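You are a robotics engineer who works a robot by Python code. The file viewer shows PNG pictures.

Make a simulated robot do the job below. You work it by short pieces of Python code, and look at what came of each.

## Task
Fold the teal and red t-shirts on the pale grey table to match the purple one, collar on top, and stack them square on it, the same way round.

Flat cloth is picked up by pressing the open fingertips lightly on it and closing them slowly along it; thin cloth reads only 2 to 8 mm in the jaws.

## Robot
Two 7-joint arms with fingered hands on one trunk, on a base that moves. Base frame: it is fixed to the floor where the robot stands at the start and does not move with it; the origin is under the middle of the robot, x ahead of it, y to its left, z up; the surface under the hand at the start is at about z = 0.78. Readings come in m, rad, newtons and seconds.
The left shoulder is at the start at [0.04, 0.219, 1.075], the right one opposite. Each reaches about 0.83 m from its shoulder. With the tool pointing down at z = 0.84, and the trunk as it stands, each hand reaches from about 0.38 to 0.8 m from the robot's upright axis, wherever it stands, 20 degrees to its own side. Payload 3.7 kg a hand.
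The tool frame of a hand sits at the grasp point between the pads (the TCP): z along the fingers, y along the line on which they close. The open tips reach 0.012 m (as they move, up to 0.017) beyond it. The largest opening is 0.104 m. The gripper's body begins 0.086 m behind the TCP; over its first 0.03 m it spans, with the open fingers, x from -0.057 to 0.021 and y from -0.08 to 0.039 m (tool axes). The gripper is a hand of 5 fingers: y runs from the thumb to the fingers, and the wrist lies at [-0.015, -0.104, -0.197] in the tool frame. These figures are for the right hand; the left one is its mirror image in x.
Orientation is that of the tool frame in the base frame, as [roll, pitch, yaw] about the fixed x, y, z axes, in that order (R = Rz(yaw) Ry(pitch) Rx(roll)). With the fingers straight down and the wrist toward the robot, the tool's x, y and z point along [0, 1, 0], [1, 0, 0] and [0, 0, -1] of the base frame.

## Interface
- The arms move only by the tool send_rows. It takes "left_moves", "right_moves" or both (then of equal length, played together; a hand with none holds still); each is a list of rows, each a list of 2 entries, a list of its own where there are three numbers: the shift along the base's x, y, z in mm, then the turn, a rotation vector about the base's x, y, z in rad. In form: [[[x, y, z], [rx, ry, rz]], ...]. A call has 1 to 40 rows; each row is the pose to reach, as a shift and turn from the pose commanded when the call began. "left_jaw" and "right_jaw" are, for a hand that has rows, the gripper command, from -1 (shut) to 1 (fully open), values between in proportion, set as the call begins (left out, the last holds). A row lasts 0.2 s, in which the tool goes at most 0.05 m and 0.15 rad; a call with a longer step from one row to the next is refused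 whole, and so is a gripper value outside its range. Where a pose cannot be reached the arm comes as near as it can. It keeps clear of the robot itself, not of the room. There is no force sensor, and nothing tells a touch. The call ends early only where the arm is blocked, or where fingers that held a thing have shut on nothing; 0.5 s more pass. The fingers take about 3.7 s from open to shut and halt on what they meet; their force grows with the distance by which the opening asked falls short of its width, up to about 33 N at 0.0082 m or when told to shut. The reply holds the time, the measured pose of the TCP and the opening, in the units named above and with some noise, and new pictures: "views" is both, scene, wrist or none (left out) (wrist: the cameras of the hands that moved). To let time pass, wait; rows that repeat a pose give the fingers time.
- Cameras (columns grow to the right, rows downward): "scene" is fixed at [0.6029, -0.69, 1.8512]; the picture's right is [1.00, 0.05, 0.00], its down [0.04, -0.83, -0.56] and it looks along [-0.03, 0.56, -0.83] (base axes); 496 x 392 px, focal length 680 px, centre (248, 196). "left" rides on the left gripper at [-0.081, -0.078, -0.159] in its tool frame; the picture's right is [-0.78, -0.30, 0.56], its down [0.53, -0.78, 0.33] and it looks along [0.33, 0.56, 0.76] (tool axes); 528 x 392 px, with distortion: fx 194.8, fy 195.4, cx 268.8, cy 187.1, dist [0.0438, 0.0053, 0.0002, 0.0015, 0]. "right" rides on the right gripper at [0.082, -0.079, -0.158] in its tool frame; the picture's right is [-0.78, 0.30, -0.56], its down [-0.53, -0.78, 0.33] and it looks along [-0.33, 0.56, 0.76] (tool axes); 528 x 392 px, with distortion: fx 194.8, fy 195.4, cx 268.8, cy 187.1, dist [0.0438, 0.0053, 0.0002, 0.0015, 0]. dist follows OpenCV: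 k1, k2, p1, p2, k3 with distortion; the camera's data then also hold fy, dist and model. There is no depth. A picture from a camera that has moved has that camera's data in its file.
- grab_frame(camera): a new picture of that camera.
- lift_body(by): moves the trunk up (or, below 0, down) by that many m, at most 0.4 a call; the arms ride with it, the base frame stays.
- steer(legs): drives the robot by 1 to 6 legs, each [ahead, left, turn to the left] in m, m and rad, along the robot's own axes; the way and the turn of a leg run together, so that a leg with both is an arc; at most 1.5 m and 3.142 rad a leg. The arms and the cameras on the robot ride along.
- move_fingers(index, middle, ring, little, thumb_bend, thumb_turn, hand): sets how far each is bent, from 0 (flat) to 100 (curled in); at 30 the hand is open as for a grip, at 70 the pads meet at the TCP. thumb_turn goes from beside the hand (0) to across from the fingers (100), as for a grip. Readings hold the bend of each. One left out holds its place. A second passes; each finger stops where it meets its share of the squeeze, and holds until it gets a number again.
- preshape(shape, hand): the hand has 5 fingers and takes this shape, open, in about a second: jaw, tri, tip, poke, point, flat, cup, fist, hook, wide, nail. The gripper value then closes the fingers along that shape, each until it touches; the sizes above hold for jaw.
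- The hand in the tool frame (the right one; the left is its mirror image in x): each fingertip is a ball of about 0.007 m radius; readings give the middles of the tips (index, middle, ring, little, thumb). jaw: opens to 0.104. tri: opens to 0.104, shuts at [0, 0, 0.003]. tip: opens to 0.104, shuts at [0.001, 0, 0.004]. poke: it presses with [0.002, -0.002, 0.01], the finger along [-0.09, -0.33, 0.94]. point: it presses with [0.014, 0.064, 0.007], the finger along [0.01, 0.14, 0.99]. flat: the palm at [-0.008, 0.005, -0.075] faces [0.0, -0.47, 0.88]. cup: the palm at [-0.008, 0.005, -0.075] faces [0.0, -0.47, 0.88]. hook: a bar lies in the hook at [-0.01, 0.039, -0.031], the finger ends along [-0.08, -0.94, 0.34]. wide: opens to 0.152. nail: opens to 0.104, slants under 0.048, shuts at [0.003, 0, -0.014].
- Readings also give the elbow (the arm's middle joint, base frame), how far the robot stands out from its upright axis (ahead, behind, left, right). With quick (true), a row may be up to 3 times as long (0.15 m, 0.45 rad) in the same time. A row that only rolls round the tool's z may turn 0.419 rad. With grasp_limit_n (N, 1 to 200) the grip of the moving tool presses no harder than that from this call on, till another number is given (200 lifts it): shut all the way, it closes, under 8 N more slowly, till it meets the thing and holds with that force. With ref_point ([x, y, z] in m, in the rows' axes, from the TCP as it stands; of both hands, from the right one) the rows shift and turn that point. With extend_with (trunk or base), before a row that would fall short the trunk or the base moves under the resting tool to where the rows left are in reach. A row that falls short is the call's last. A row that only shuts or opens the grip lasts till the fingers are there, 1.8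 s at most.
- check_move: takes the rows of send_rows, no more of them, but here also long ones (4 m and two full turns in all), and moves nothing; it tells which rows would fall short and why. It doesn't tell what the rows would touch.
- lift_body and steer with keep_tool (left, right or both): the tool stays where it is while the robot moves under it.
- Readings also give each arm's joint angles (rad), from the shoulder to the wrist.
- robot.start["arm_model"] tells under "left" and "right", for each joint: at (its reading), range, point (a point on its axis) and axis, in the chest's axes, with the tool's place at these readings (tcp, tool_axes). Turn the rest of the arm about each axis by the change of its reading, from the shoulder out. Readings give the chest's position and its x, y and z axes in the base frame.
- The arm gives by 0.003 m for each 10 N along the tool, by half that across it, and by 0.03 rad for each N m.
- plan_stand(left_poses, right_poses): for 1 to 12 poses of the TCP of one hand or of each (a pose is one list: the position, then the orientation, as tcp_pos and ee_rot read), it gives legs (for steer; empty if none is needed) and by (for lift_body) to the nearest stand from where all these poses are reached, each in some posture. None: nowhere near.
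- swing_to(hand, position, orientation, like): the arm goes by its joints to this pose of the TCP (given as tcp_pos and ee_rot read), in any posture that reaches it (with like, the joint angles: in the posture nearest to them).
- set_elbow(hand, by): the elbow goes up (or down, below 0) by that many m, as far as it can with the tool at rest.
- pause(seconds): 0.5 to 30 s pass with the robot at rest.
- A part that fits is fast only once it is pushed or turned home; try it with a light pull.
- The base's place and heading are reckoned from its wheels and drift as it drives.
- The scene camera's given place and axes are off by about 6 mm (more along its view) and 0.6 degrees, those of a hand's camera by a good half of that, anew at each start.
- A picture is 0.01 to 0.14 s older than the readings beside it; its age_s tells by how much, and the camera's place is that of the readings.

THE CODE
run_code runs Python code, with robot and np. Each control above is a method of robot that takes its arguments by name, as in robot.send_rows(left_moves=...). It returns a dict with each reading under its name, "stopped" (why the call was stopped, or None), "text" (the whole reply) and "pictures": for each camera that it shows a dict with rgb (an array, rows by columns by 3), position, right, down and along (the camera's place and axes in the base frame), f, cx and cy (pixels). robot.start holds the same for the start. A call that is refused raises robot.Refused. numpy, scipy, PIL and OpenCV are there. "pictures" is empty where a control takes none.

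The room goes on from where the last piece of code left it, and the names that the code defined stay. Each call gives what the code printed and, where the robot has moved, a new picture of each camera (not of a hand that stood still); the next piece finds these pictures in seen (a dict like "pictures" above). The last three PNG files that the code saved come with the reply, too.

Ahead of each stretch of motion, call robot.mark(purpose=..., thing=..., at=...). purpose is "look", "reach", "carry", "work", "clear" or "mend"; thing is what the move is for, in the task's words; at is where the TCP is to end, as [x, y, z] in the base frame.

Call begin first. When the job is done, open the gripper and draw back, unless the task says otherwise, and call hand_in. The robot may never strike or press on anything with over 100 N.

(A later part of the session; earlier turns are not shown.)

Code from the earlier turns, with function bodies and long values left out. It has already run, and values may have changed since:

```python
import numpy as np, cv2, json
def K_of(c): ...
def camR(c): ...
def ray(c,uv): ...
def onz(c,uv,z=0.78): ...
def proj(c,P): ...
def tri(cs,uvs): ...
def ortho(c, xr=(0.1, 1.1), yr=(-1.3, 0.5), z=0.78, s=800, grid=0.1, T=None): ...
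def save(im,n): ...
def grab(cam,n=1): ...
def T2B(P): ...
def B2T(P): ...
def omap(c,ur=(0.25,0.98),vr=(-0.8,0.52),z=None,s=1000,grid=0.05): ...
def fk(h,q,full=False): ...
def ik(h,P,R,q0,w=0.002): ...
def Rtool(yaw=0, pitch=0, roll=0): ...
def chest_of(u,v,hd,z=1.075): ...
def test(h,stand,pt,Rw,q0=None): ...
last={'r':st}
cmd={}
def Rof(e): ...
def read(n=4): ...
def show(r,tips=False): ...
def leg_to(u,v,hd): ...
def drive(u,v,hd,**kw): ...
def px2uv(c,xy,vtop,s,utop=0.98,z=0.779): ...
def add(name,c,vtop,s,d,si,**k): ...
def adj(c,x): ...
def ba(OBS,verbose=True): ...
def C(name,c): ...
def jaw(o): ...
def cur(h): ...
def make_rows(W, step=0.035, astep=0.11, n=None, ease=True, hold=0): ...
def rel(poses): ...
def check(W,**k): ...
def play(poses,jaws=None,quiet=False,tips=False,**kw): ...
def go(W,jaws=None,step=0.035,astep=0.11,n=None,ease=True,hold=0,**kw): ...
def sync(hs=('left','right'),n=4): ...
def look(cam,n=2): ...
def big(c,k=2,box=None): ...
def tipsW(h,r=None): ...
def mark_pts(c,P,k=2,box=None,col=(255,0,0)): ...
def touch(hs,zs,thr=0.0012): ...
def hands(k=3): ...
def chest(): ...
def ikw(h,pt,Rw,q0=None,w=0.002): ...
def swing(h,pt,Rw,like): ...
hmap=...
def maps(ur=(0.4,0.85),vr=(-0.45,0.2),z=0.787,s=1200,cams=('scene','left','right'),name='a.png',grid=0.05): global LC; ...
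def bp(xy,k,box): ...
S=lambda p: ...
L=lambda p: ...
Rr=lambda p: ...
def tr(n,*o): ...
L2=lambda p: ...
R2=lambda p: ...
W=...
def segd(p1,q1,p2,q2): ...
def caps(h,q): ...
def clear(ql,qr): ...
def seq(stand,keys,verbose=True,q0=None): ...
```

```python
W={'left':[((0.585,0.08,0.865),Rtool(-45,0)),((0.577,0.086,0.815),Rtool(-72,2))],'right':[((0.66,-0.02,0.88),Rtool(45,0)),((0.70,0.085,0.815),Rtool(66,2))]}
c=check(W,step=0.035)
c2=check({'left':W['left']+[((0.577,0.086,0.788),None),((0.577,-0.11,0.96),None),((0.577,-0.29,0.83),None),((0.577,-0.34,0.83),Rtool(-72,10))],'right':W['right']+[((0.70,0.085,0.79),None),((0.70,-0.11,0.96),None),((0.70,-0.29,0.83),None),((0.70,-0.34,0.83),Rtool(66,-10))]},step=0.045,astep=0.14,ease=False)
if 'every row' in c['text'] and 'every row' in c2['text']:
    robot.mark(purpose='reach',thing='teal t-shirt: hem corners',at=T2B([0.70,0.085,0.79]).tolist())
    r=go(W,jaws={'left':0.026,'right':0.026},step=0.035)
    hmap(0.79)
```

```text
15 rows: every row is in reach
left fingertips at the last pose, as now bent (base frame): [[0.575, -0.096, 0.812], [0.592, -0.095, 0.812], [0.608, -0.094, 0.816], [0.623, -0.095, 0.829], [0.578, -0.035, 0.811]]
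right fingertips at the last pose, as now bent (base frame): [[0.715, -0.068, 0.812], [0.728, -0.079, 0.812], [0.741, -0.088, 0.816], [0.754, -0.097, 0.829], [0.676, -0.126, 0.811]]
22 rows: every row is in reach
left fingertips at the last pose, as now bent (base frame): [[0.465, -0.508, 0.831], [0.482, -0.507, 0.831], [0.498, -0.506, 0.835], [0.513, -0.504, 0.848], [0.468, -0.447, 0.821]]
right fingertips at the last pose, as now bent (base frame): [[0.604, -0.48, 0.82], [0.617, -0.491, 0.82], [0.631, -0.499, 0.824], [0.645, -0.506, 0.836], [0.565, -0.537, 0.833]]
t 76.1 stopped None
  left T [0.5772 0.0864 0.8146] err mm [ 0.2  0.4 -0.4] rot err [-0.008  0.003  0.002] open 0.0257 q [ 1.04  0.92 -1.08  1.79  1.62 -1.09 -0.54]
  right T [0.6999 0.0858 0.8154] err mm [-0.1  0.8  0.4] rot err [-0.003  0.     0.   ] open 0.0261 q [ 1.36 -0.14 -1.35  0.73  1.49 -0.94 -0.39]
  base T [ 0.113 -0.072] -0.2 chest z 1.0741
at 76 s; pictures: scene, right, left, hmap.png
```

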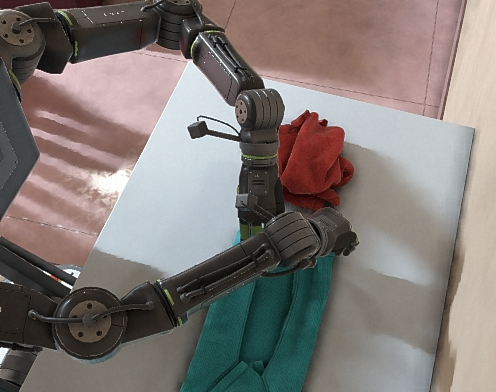

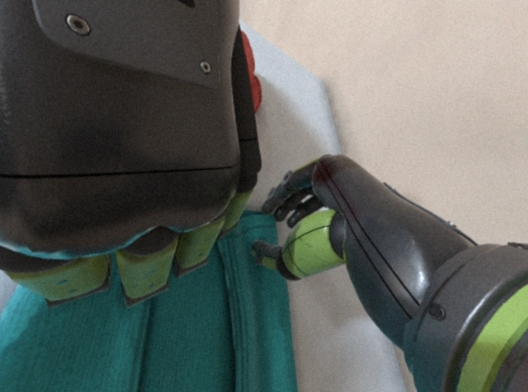

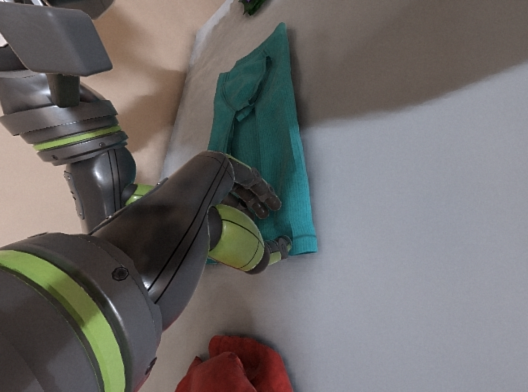

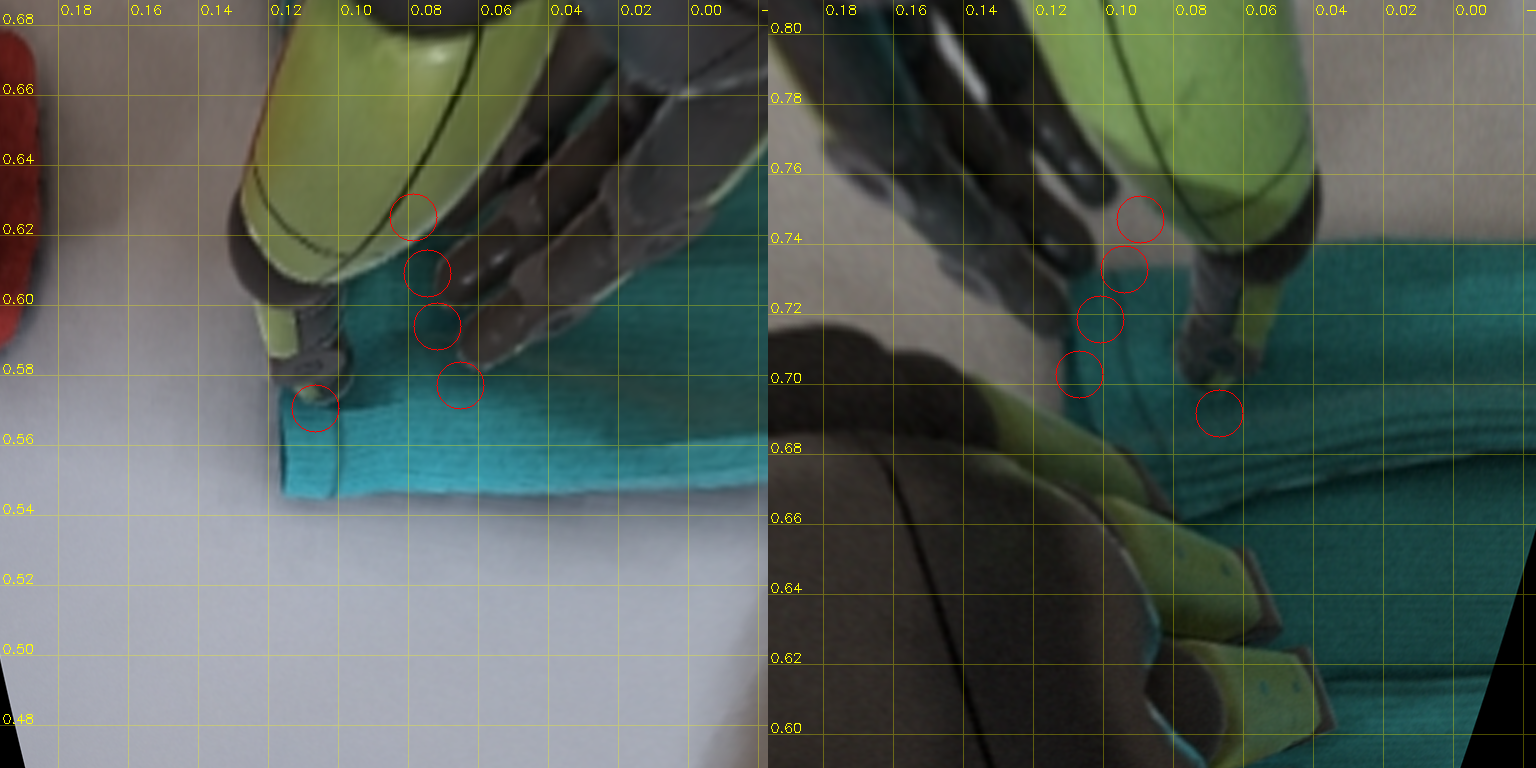

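```python
r=go({'left':[((0.577,0.085,0.790),None)],'right':[((0.703,0.082,0.792),None)]},n=3,hold=1)
e={h:r[h+'_tcp_pos'][2]-cmd[h][0][2] for h in cmd}
for h in ['left','right']:
    if e[h]<0.0017: r=touch([h],[cur(h)[2]-0.002*i for i in (1,2,3)],thr=0.0017)
def fdir(h): return B2T(cmd[h][1][:,1])*[1,1,0]
robot.mark(purpose='work',thing='teal t-shirt: fold hem onto shoulders',at=T2B([0.703,-0.28,0.83]).tolist())
r=go({'left':[(cur('left')+0.011*fdir('left'),None)],'right':[(cur('right')-0.011*fdir('right'),None)]},jaws={'left':0,'right':0},n=4,ease=False,hold=3,tips=True)
hands()
```

```text
t 77.3 stopped None
  left T [0.5772 0.0858 0.7932] err mm [0.2 0.8 3.2] rot err [-0.007 -0.     0.004] open 0.0264 q [ 1.    0.91 -1.09  1.77  1.59 -1.05 -0.57]
  right T [0.7026 0.0825 0.7939] err mm [-0.4  0.5  1.9] rot err [-0.003  0.001  0.   ] open 0.0284 q [ 1.36 -0.15 -1.43  0.67  1.58 -0.88 -0.45]
  base T [ 0.113 -0.072] -0.1 chest z 1.0742
t 79.2 stopped None
  left T [0.5811 0.0745 0.7928] err mm [ 0.7 -0.   2.8] rot err [-0.002 -0.001  0.004] open 0.0 q [ 1.02  0.87 -1.1   1.76  1.57 -1.06 -0.54]
     bend [69.0, 71.0, 72.0, 72.0, 72.0, 100.0] tips [[-0.0076, 0.0041, 0.0046], [0.0125, 0.003, 0.0052], [0.0273, -0.0006, 0.0011], [0.0432, 0.0021, -0.0119], [0.0005, -0.0073, 0.0033]]
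  right T [0.6987 0.0718 0.7944] err mm [ 0.2 -0.2  2.4] rot err [-0.002 -0.001 -0.002] open 0.0 q [ 1.35 -0.09 -1.44  0.76  1.56 -0.88 -0.4 ]
     bend [71.0, 70.0, 72.0, 72.0, 70.0, 100.0] tips [[0.0073, -0.0004, 0.0035], [-0.0082, 0.0038, 0.0051], [-0.0271, -0.0012, 0.0001], [-0.0437, 0.0017, -0.0122], [0.0, -0.0039, 0.0035]]
  base T [ 0.113 -0.072] -0.2 chest z 1.0742
at 79 s; pictures: scene, right, left, hands.png
```

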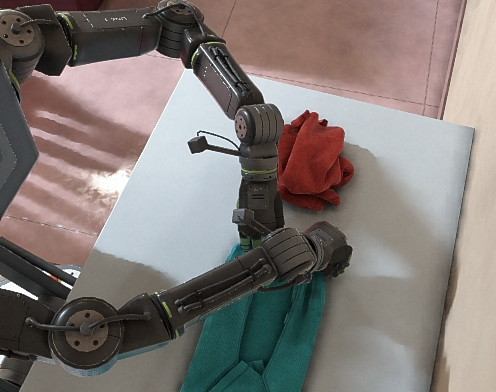

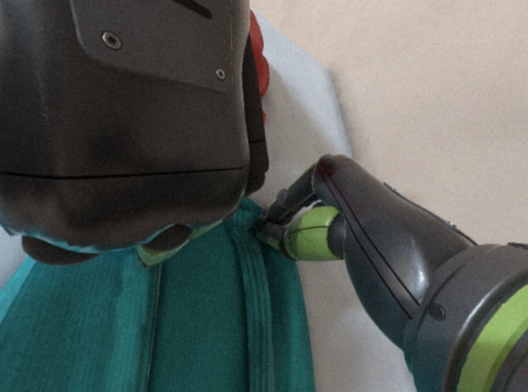

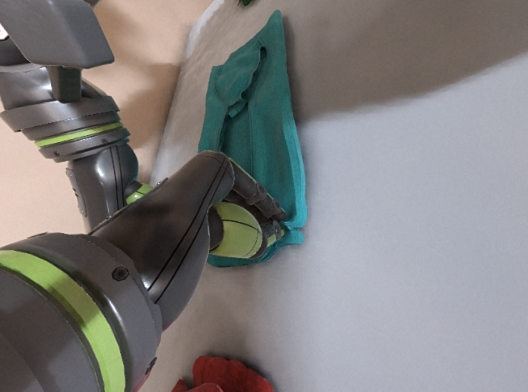

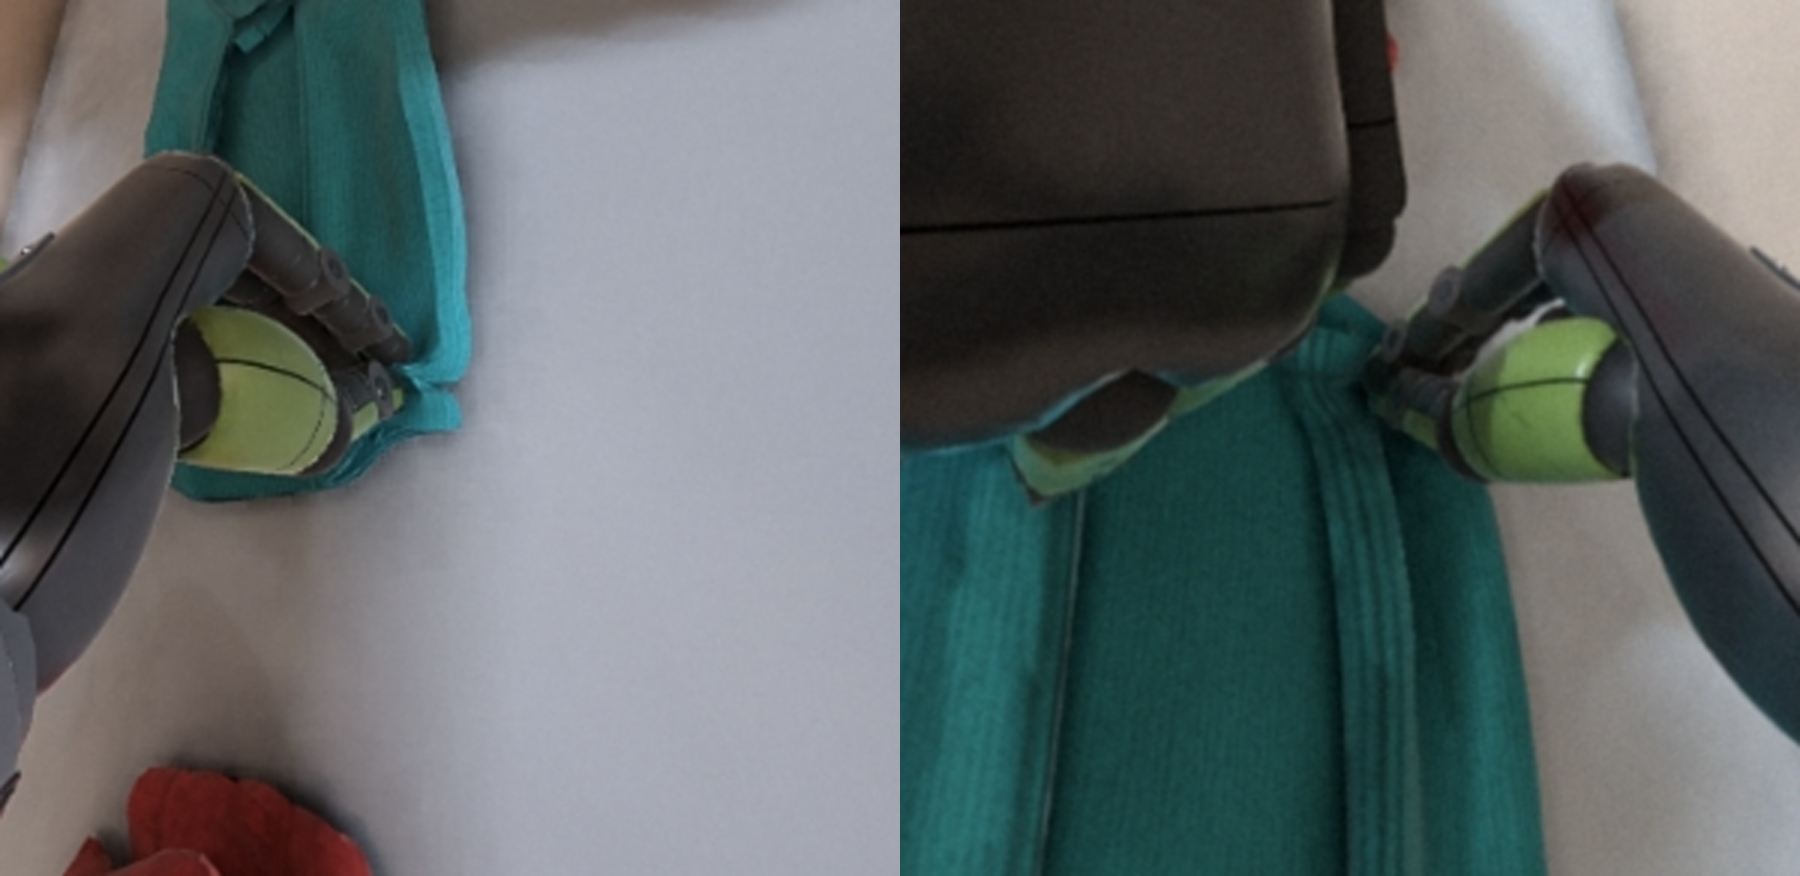

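```python
W={'left':[((0.580,0.066,0.83),None),((0.581,0.0,0.895),None),((0.582,-0.11,0.935),None)],'right':[((0.701,0.064,0.83),None),((0.703,-0.002,0.895),None),((0.704,-0.112,0.935),None)]}
r=go(W,step=0.028,tips=True)
hands(); save(big(grab('scene',2),4,(120,190,400,392)),'a.png')
```

```text
t 82.8 stopped None
  left T [ 0.582  -0.1099  0.9353] err mm [-0.   0.1  0.3] rot err [-0.     0.002  0.004] open 0.0 q [ 1.4   0.4  -1.16  1.68  1.46 -1.25 -0.03]
     bend [68.0, 70.0, 72.0, 72.0, 71.0, 100.0] tips [[-0.0057, 0.005, 0.0053], [0.0129, 0.0035, 0.0052], [0.0273, -0.0006, 0.0011], [0.0432, 0.0021, -0.0119], [0.0019, -0.0056, 0.0027]]
  right T [ 0.7037 -0.1121  0.9353] err mm [-0.3 -0.1  0.3] rot err [-0.002  0.001 -0.001] open 0.0 q [ 1.55  0.42 -1.34  1.2   1.73 -1.14 -0.42]
     bend [70.0, 70.0, 71.0, 71.0, 72.0, 100.0] tips [[0.0079, 0.0025, 0.004], [-0.0117, 0.0059, 0.0054], [-0.0264, 0.0032, 0.0], [-0.0437, 0.0056, -0.012], [-0.0024, -0.002, 0.0]]
  base T [ 0.113 -0.072] -0.2 chest z 1.0737
at 83 s; pictures: scene, right, left, hands.png, a.png
```

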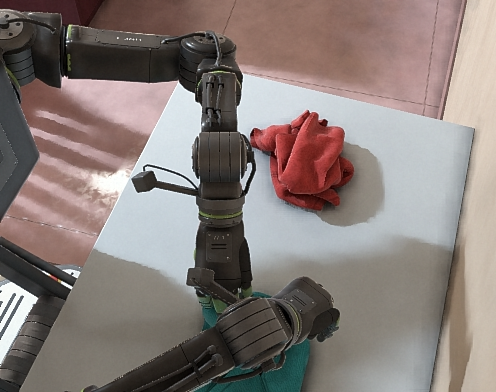

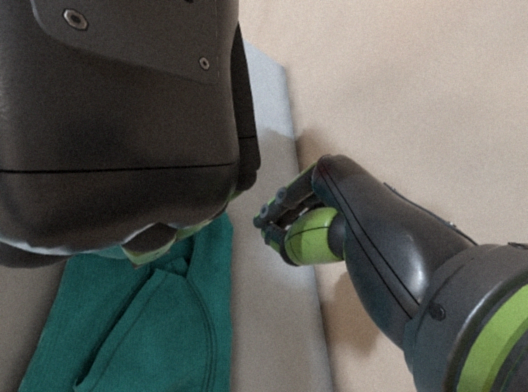

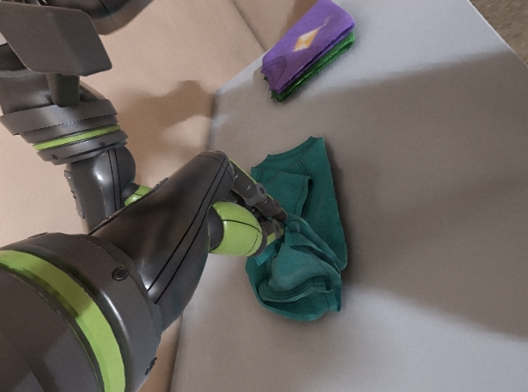

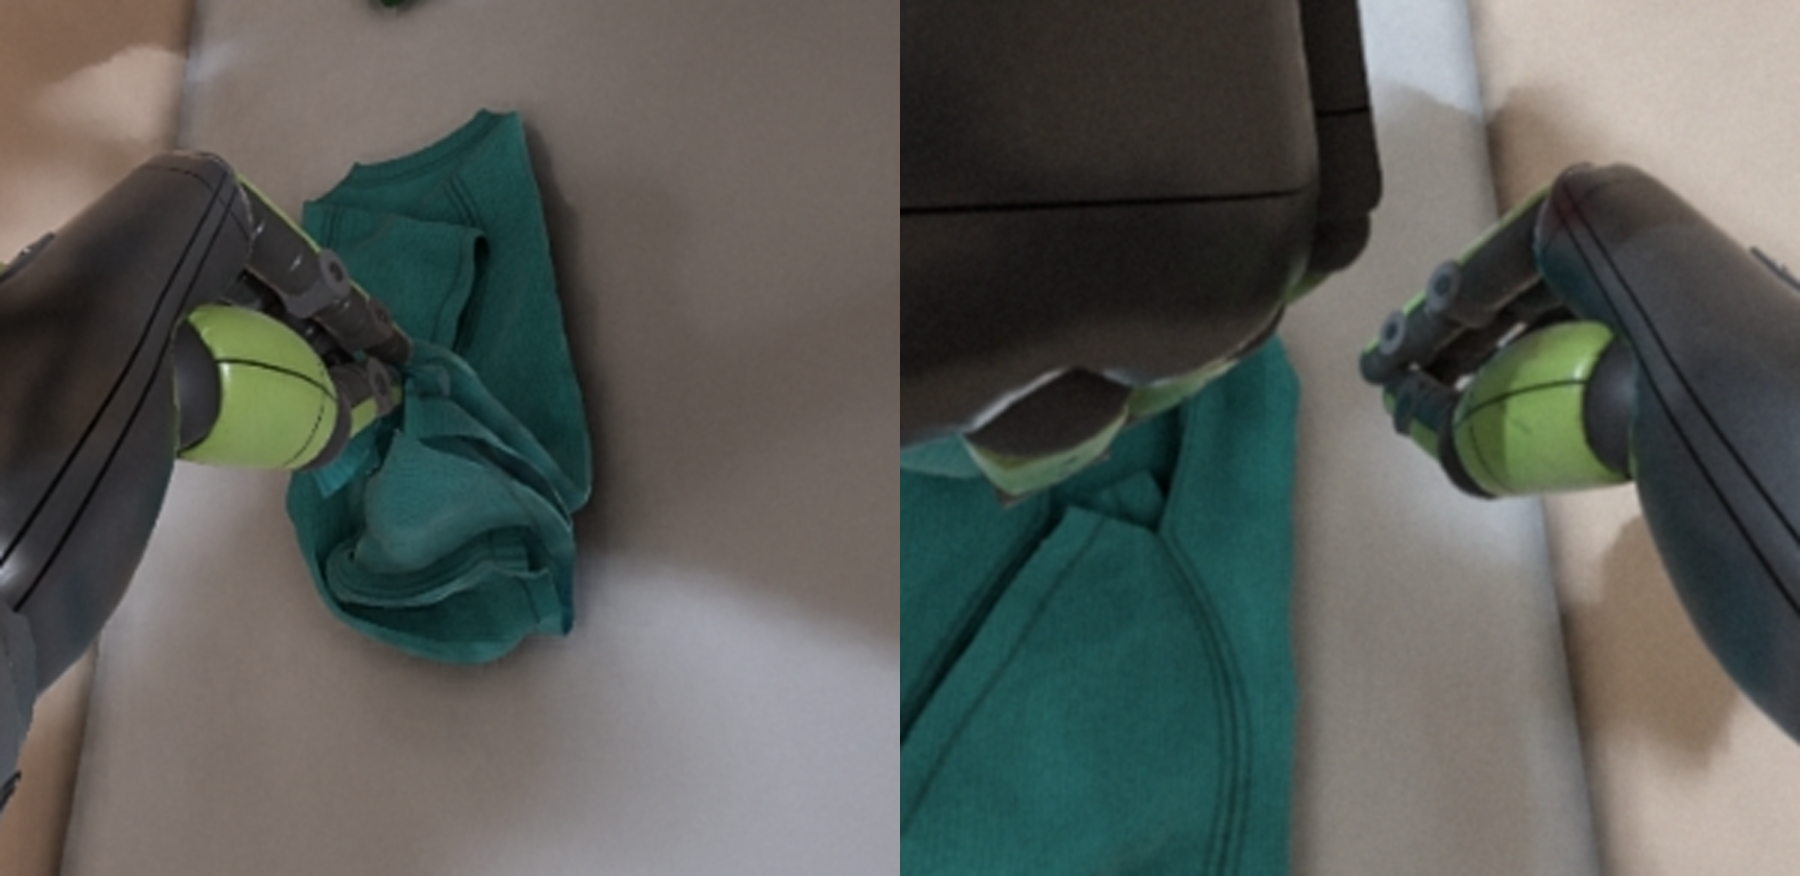

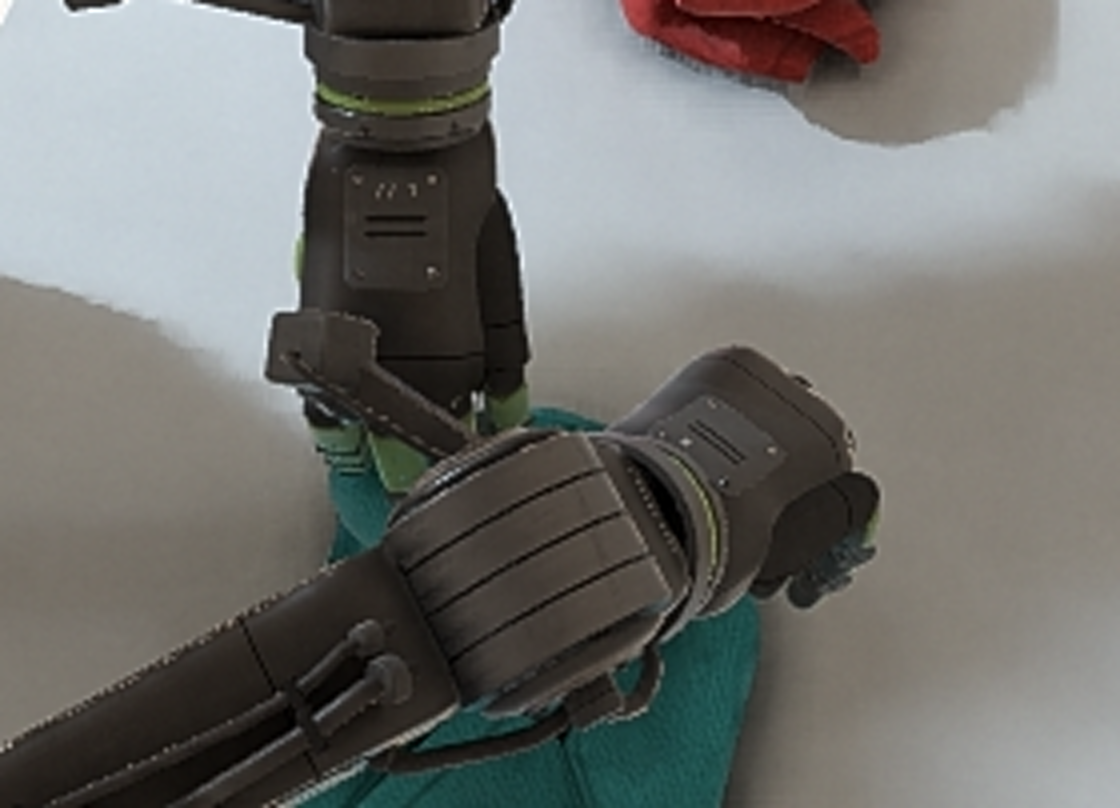

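```python
robot.mark(purpose='mend',thing='teal t-shirt: hem, far corner slipped',at=T2B([0.58,0.085,0.812]).tolist())
W={'left':[((0.581,0.0,0.905),None),((0.580,0.062,0.85),None),((0.579,0.085,0.812),None)],'right':[((0.708,-0.03,0.92),None),((0.71,0.02,0.90),None),((0.712,0.04,0.88),None)]}
r=go(W,jaws={'right':0.04},step=0.028,tips=True)
hands(); maps(vr=(-0.4,0.25))
```

```text
t 86.0 stopped None
  left T [0.5785 0.0857 0.8117] err mm [-0.5  0.7 -0.3] rot err [-0.     0.002  0.004] open 0.0 q [ 1.04  0.91 -1.08  1.78  1.6  -1.09 -0.54]
     bend [68.0, 70.0, 72.0, 72.0, 71.0, 100.0] tips [[-0.0057, 0.005, 0.0053], [0.0129, 0.0035, 0.0052], [0.0273, -0.0006, 0.0011], [0.0432, 0.0021, -0.0119], [0.0019, -0.0056, 0.0027]]
  right T [0.7117 0.0412 0.8803] err mm [-0.3  1.2  0.3] rot err [-0.003  0.    -0.001] open 0.0389 q [ 1.5   0.   -1.39  0.85  1.62 -1.01 -0.37]
     bend [54.0, 55.0, 55.0, 54.0, 56.0, 100.0] tips [[0.0058, 0.0271, 0.0033], [-0.0116, 0.0272, 0.0039], [-0.0278, 0.0272, -0.0004], [-0.0428, 0.0295, -0.0124], [0.0003, -0.0278, 0.0029]]
  base T [ 0.113 -0.072] -0.1 chest z 1.0744
at 86 s; pictures: scene, right, left, hands.png, a.png
```

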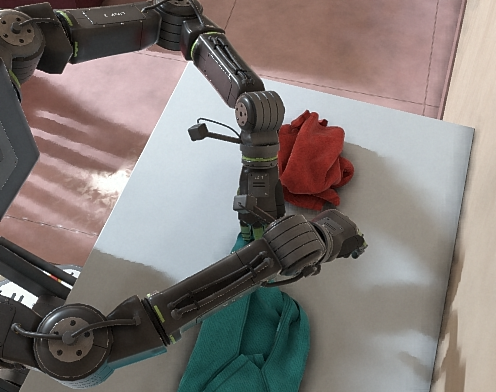

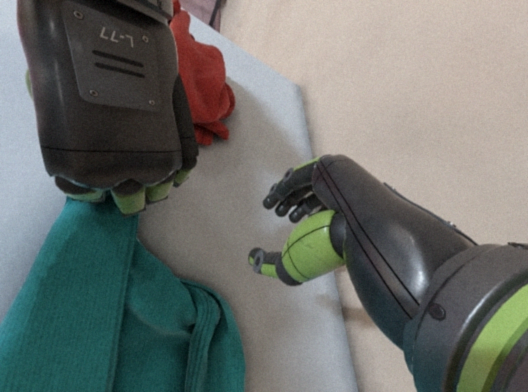

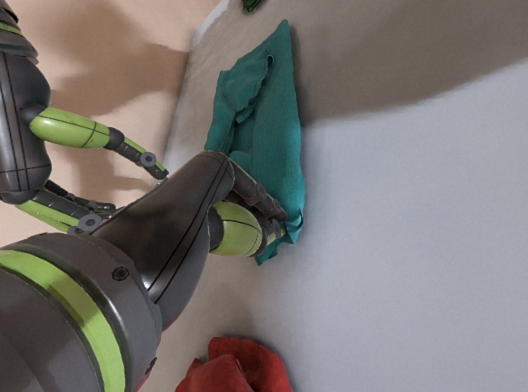

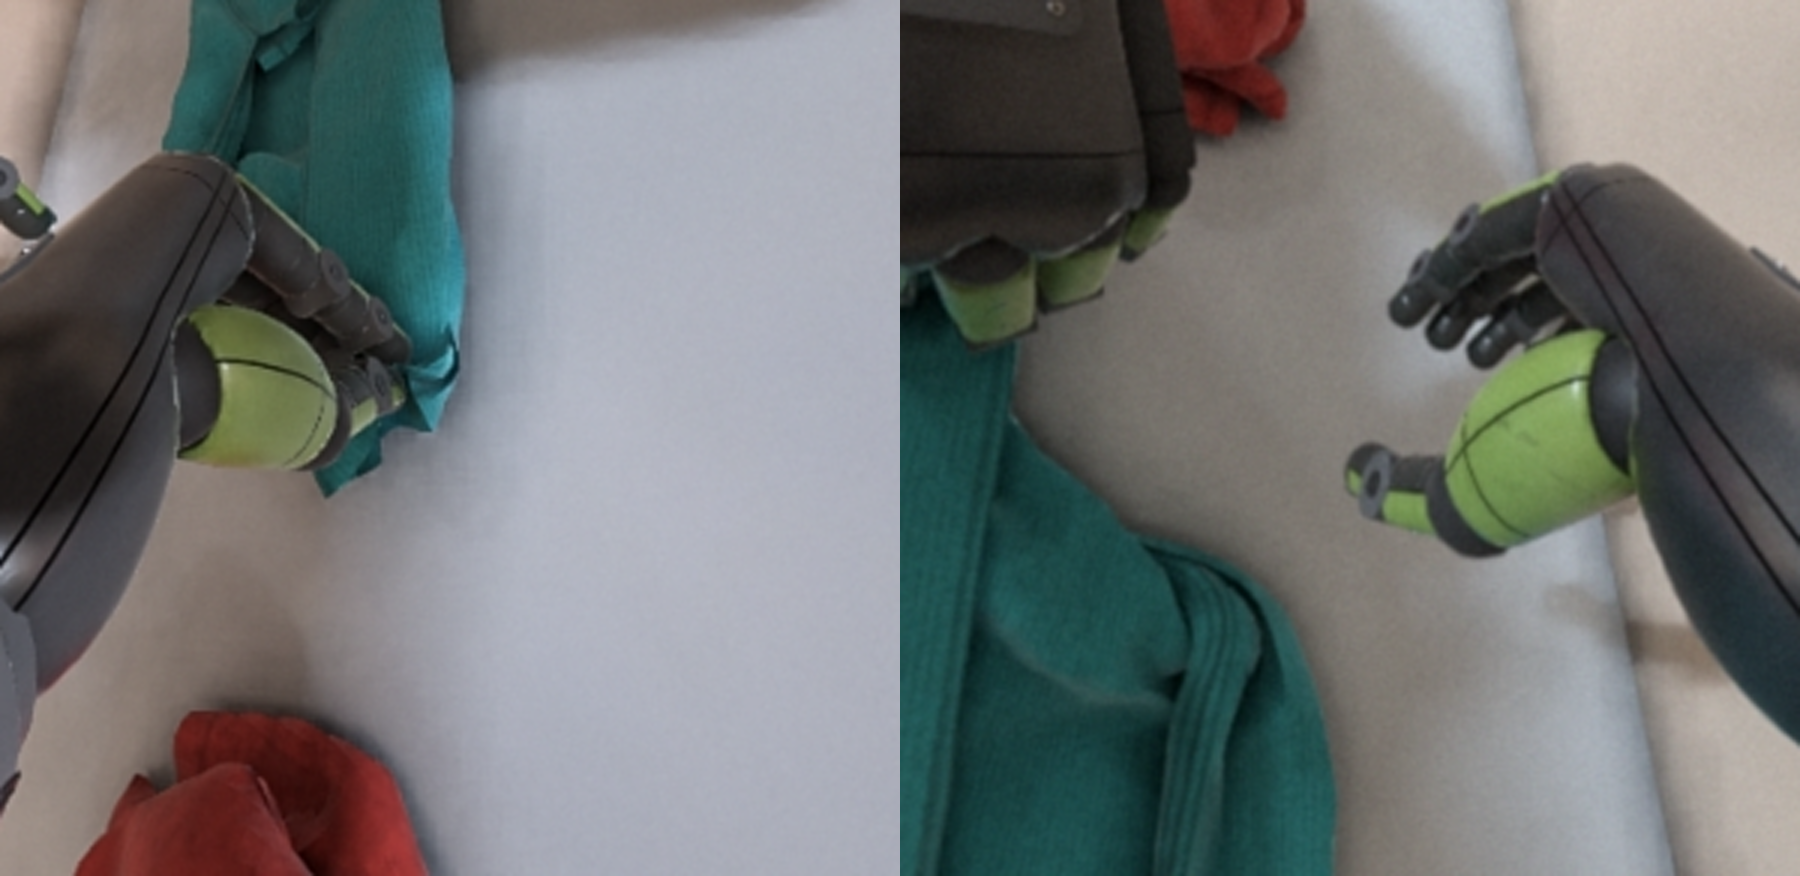

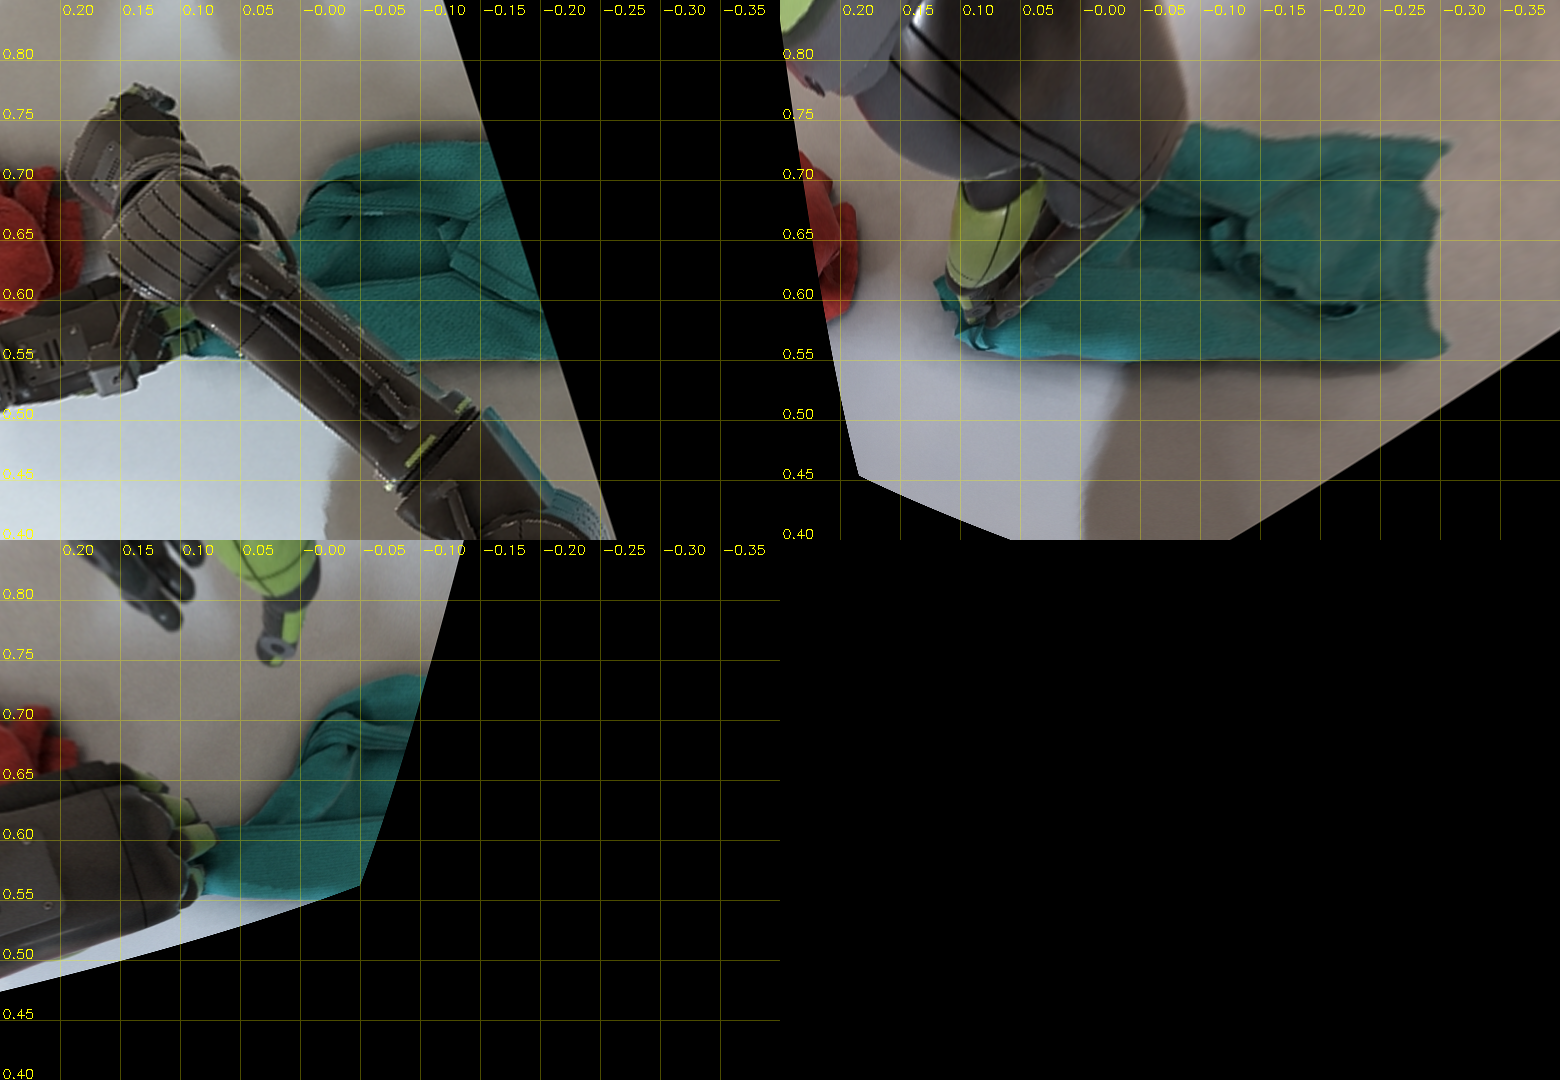

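```python
r=go({'left':[((0.579,0.088,0.803),None)]},jaws={'left':0.036},n=6,ease=False,quiet=True)
W={'left':[((0.572,0.115,0.85),Rtool(-65,0)),((0.55,0.21,0.93),Rtool(-45,0))],'right':[((0.69,0.03,0.88),Rtool(66,0)),((0.60,0.045,0.86),Rtool(72,2))]}
c=check(W,step=0.03)
if 'every row' in c['text']:
    r=go(W,step=0.03)
    hands(); maps(vr=(-0.3,0.25),s=1400)
```

```text
8 rows: every row is in reach
left fingertips at the last pose, as now bent (base frame): [[0.593, 0.036, 0.926], [0.608, 0.045, 0.926], [0.621, 0.053, 0.93], [0.636, 0.059, 0.942], [0.573, 0.083, 0.927]]
right fingertips at the last pose, as now bent (base frame): [[0.601, -0.085, 0.857], [0.615, -0.095, 0.857], [0.629, -0.104, 0.861], [0.643, -0.11, 0.873], [0.576, -0.135, 0.856]]
t 89.7 stopped None
  left T [0.5499 0.2106 0.9302] err mm [-0.1  0.6  0.2] rot err [-0.001 -0.001 -0.002] open 0.0366 q [ 1.18  1.3  -0.92  1.98  1.66 -1.22 -0.14]
  right T [0.5991 0.0451 0.8606] err mm [-0.9  0.1  0.6] rot err [-0.002 -0.001 -0.002] open 0.0389 q [ 1.48  0.21 -1.5   1.46  1.48 -0.93 -0.01]
  base T [ 0.113 -0.072] -0.2 chest z 1.0743
at 90 s; pictures: scene, right, left, hands.png, a.png
```

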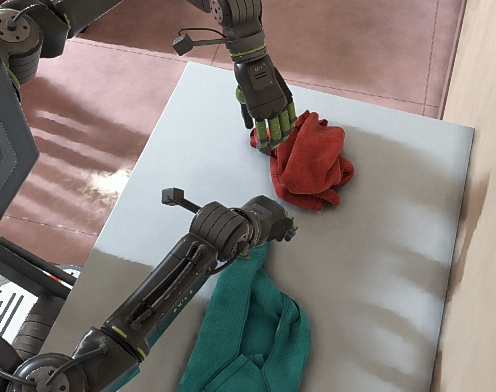

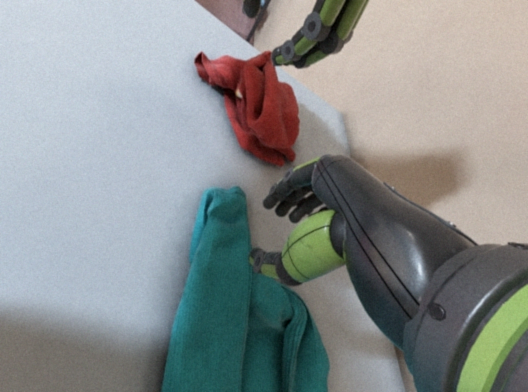

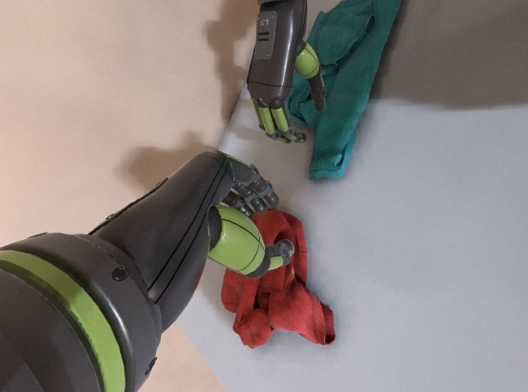

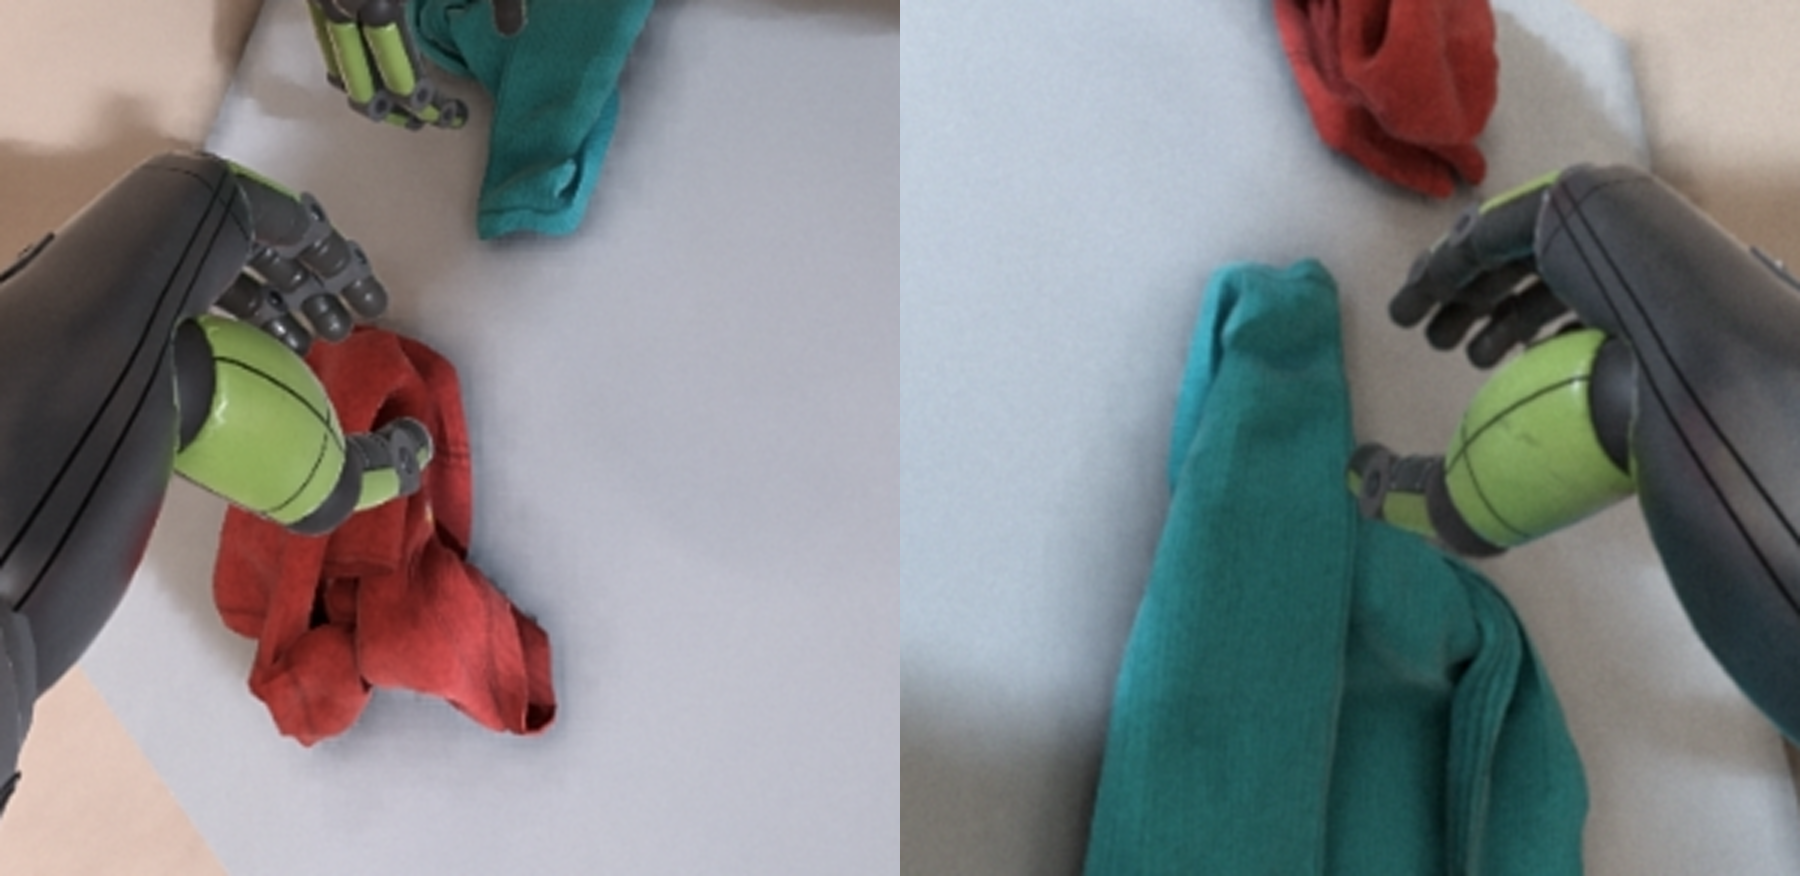

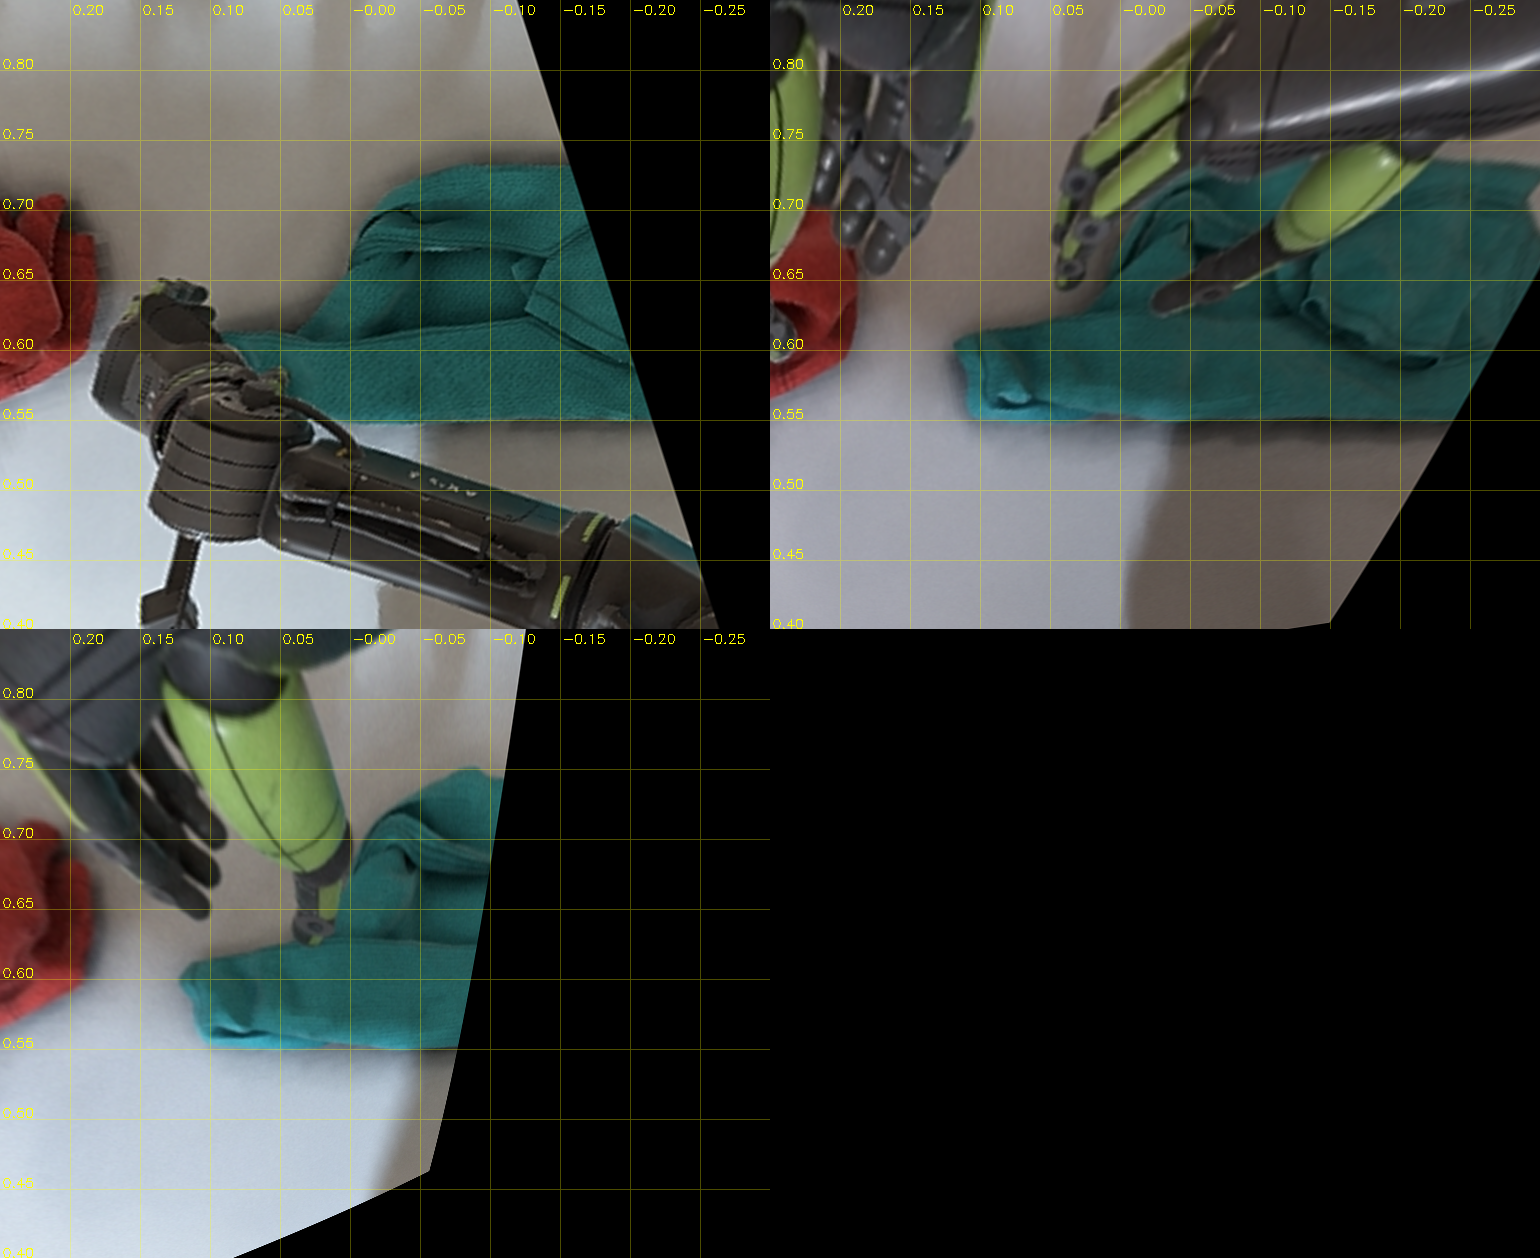

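```python
l2=LC['left']; r2=LC['right']
save(np.hstack([big(l2,9,(285,105,385,200)),big(r2,9,(170,170,270,265))]),'a.png')
L2=lambda p:(l2,bp(p,3,(150,100))); R2=lambda p:(r2,bp((p[0]-900,p[1]),3,(100,100)))
tr('flap corner',L2((481,237)),R2((1316,259)))
tr('fold corner',L2((570,236)),R2((1218,266)))
tr('bump',L2((572,162)),R2((1228,325)))
```

```text
flap corner [0.599 0.12  0.793] [1.8 1.8]
fold corner [0.556 0.108 0.782] [0.6 0.6]
bump [0.558 0.074 0.804] [0.4 0.4]
at 90 s; pictures: a.png
```

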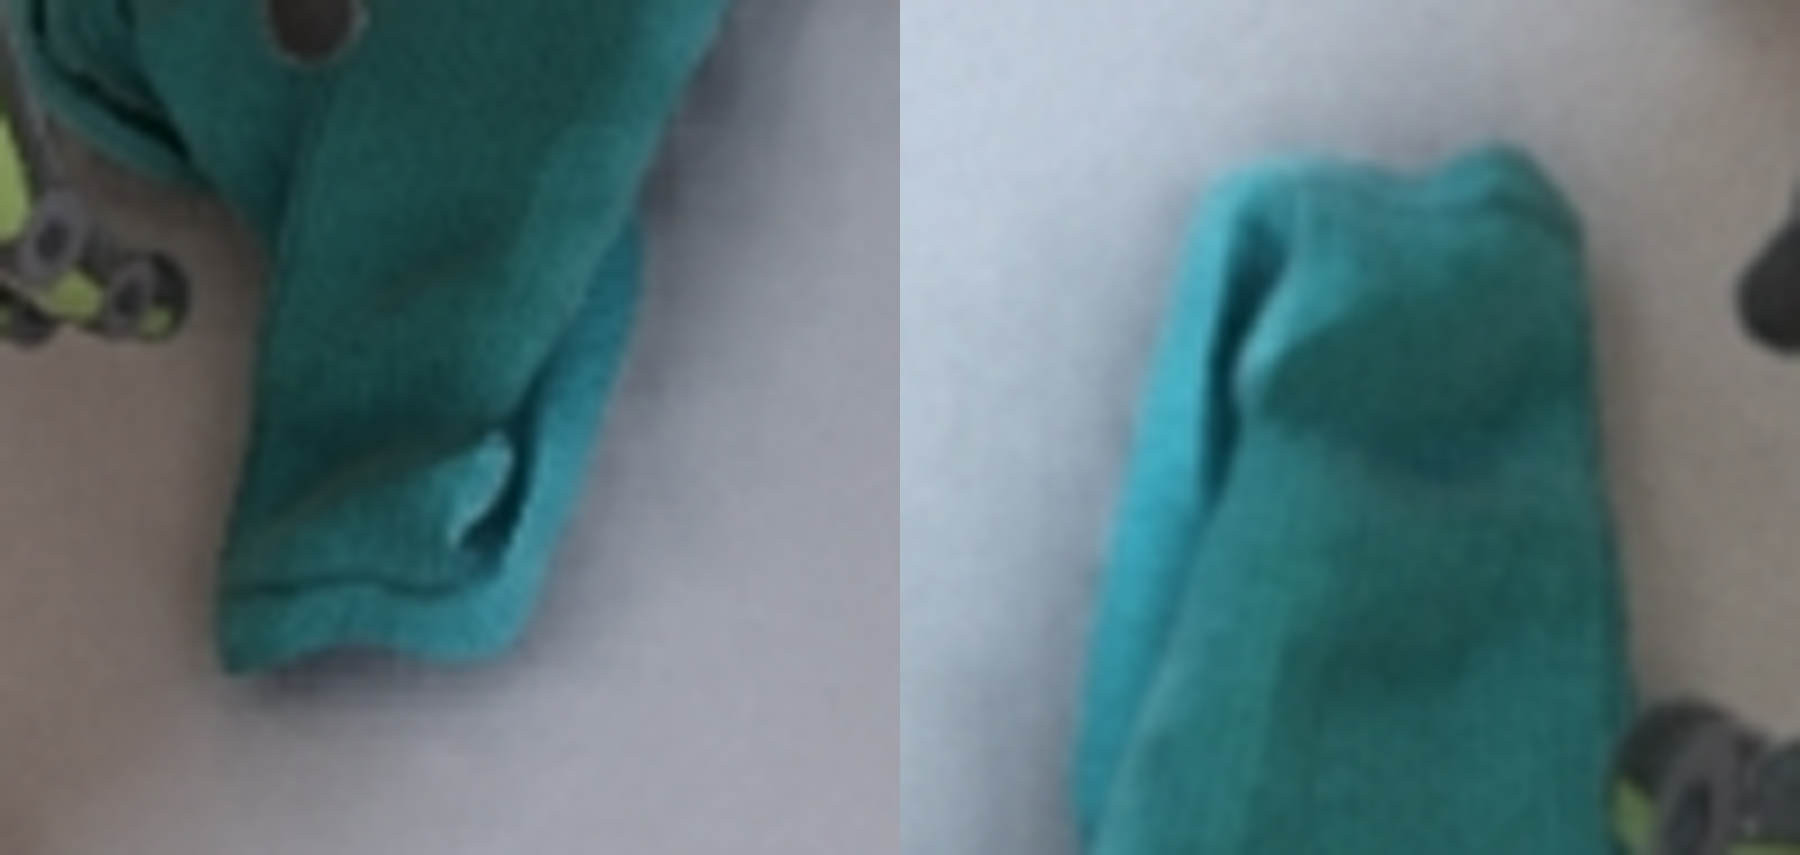

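```python
robot.mark(purpose='mend',thing='teal t-shirt: near hem corner',at=T2B([0.566,0.087,0.792]).tolist())
W={'right':[((0.575,0.075,0.845),Rtool(35,4)),((0.566,0.087,0.822),Rtool(10,5))]}
c=check(W,step=0.03)
if 'every row' in c['text']:
    r=go(W,jaws={'right':0.036},step=0.03)
    hmap(0.79)
```

```text
13 rows: every row is in reach
right fingertips at the last pose, as now bent (base frame): [[0.597, -0.058, 0.821], [0.595, -0.075, 0.821], [0.594, -0.092, 0.825], [0.594, -0.107, 0.837], [0.542, -0.059, 0.817]]
t 92.6 stopped None
  left T [0.5503 0.2102 0.9301] err mm [0.3 0.2 0.1] rot err [-0.003  0.     0.   ] open 0.0366 q [ 1.18  1.29 -0.92  1.98  1.66 -1.22 -0.14]
  right T [0.5653 0.0875 0.8223] err mm [-0.7  0.5  0.3] rot err [-0.     0.002  0.   ] open 0.0366 q [ 1.39 -0.09 -1.6   1.59  0.66 -1.52  1.53]
  base T [ 0.113 -0.072] -0.2 chest z 1.0747
at 93 s; pictures: scene, right, hmap.png
```

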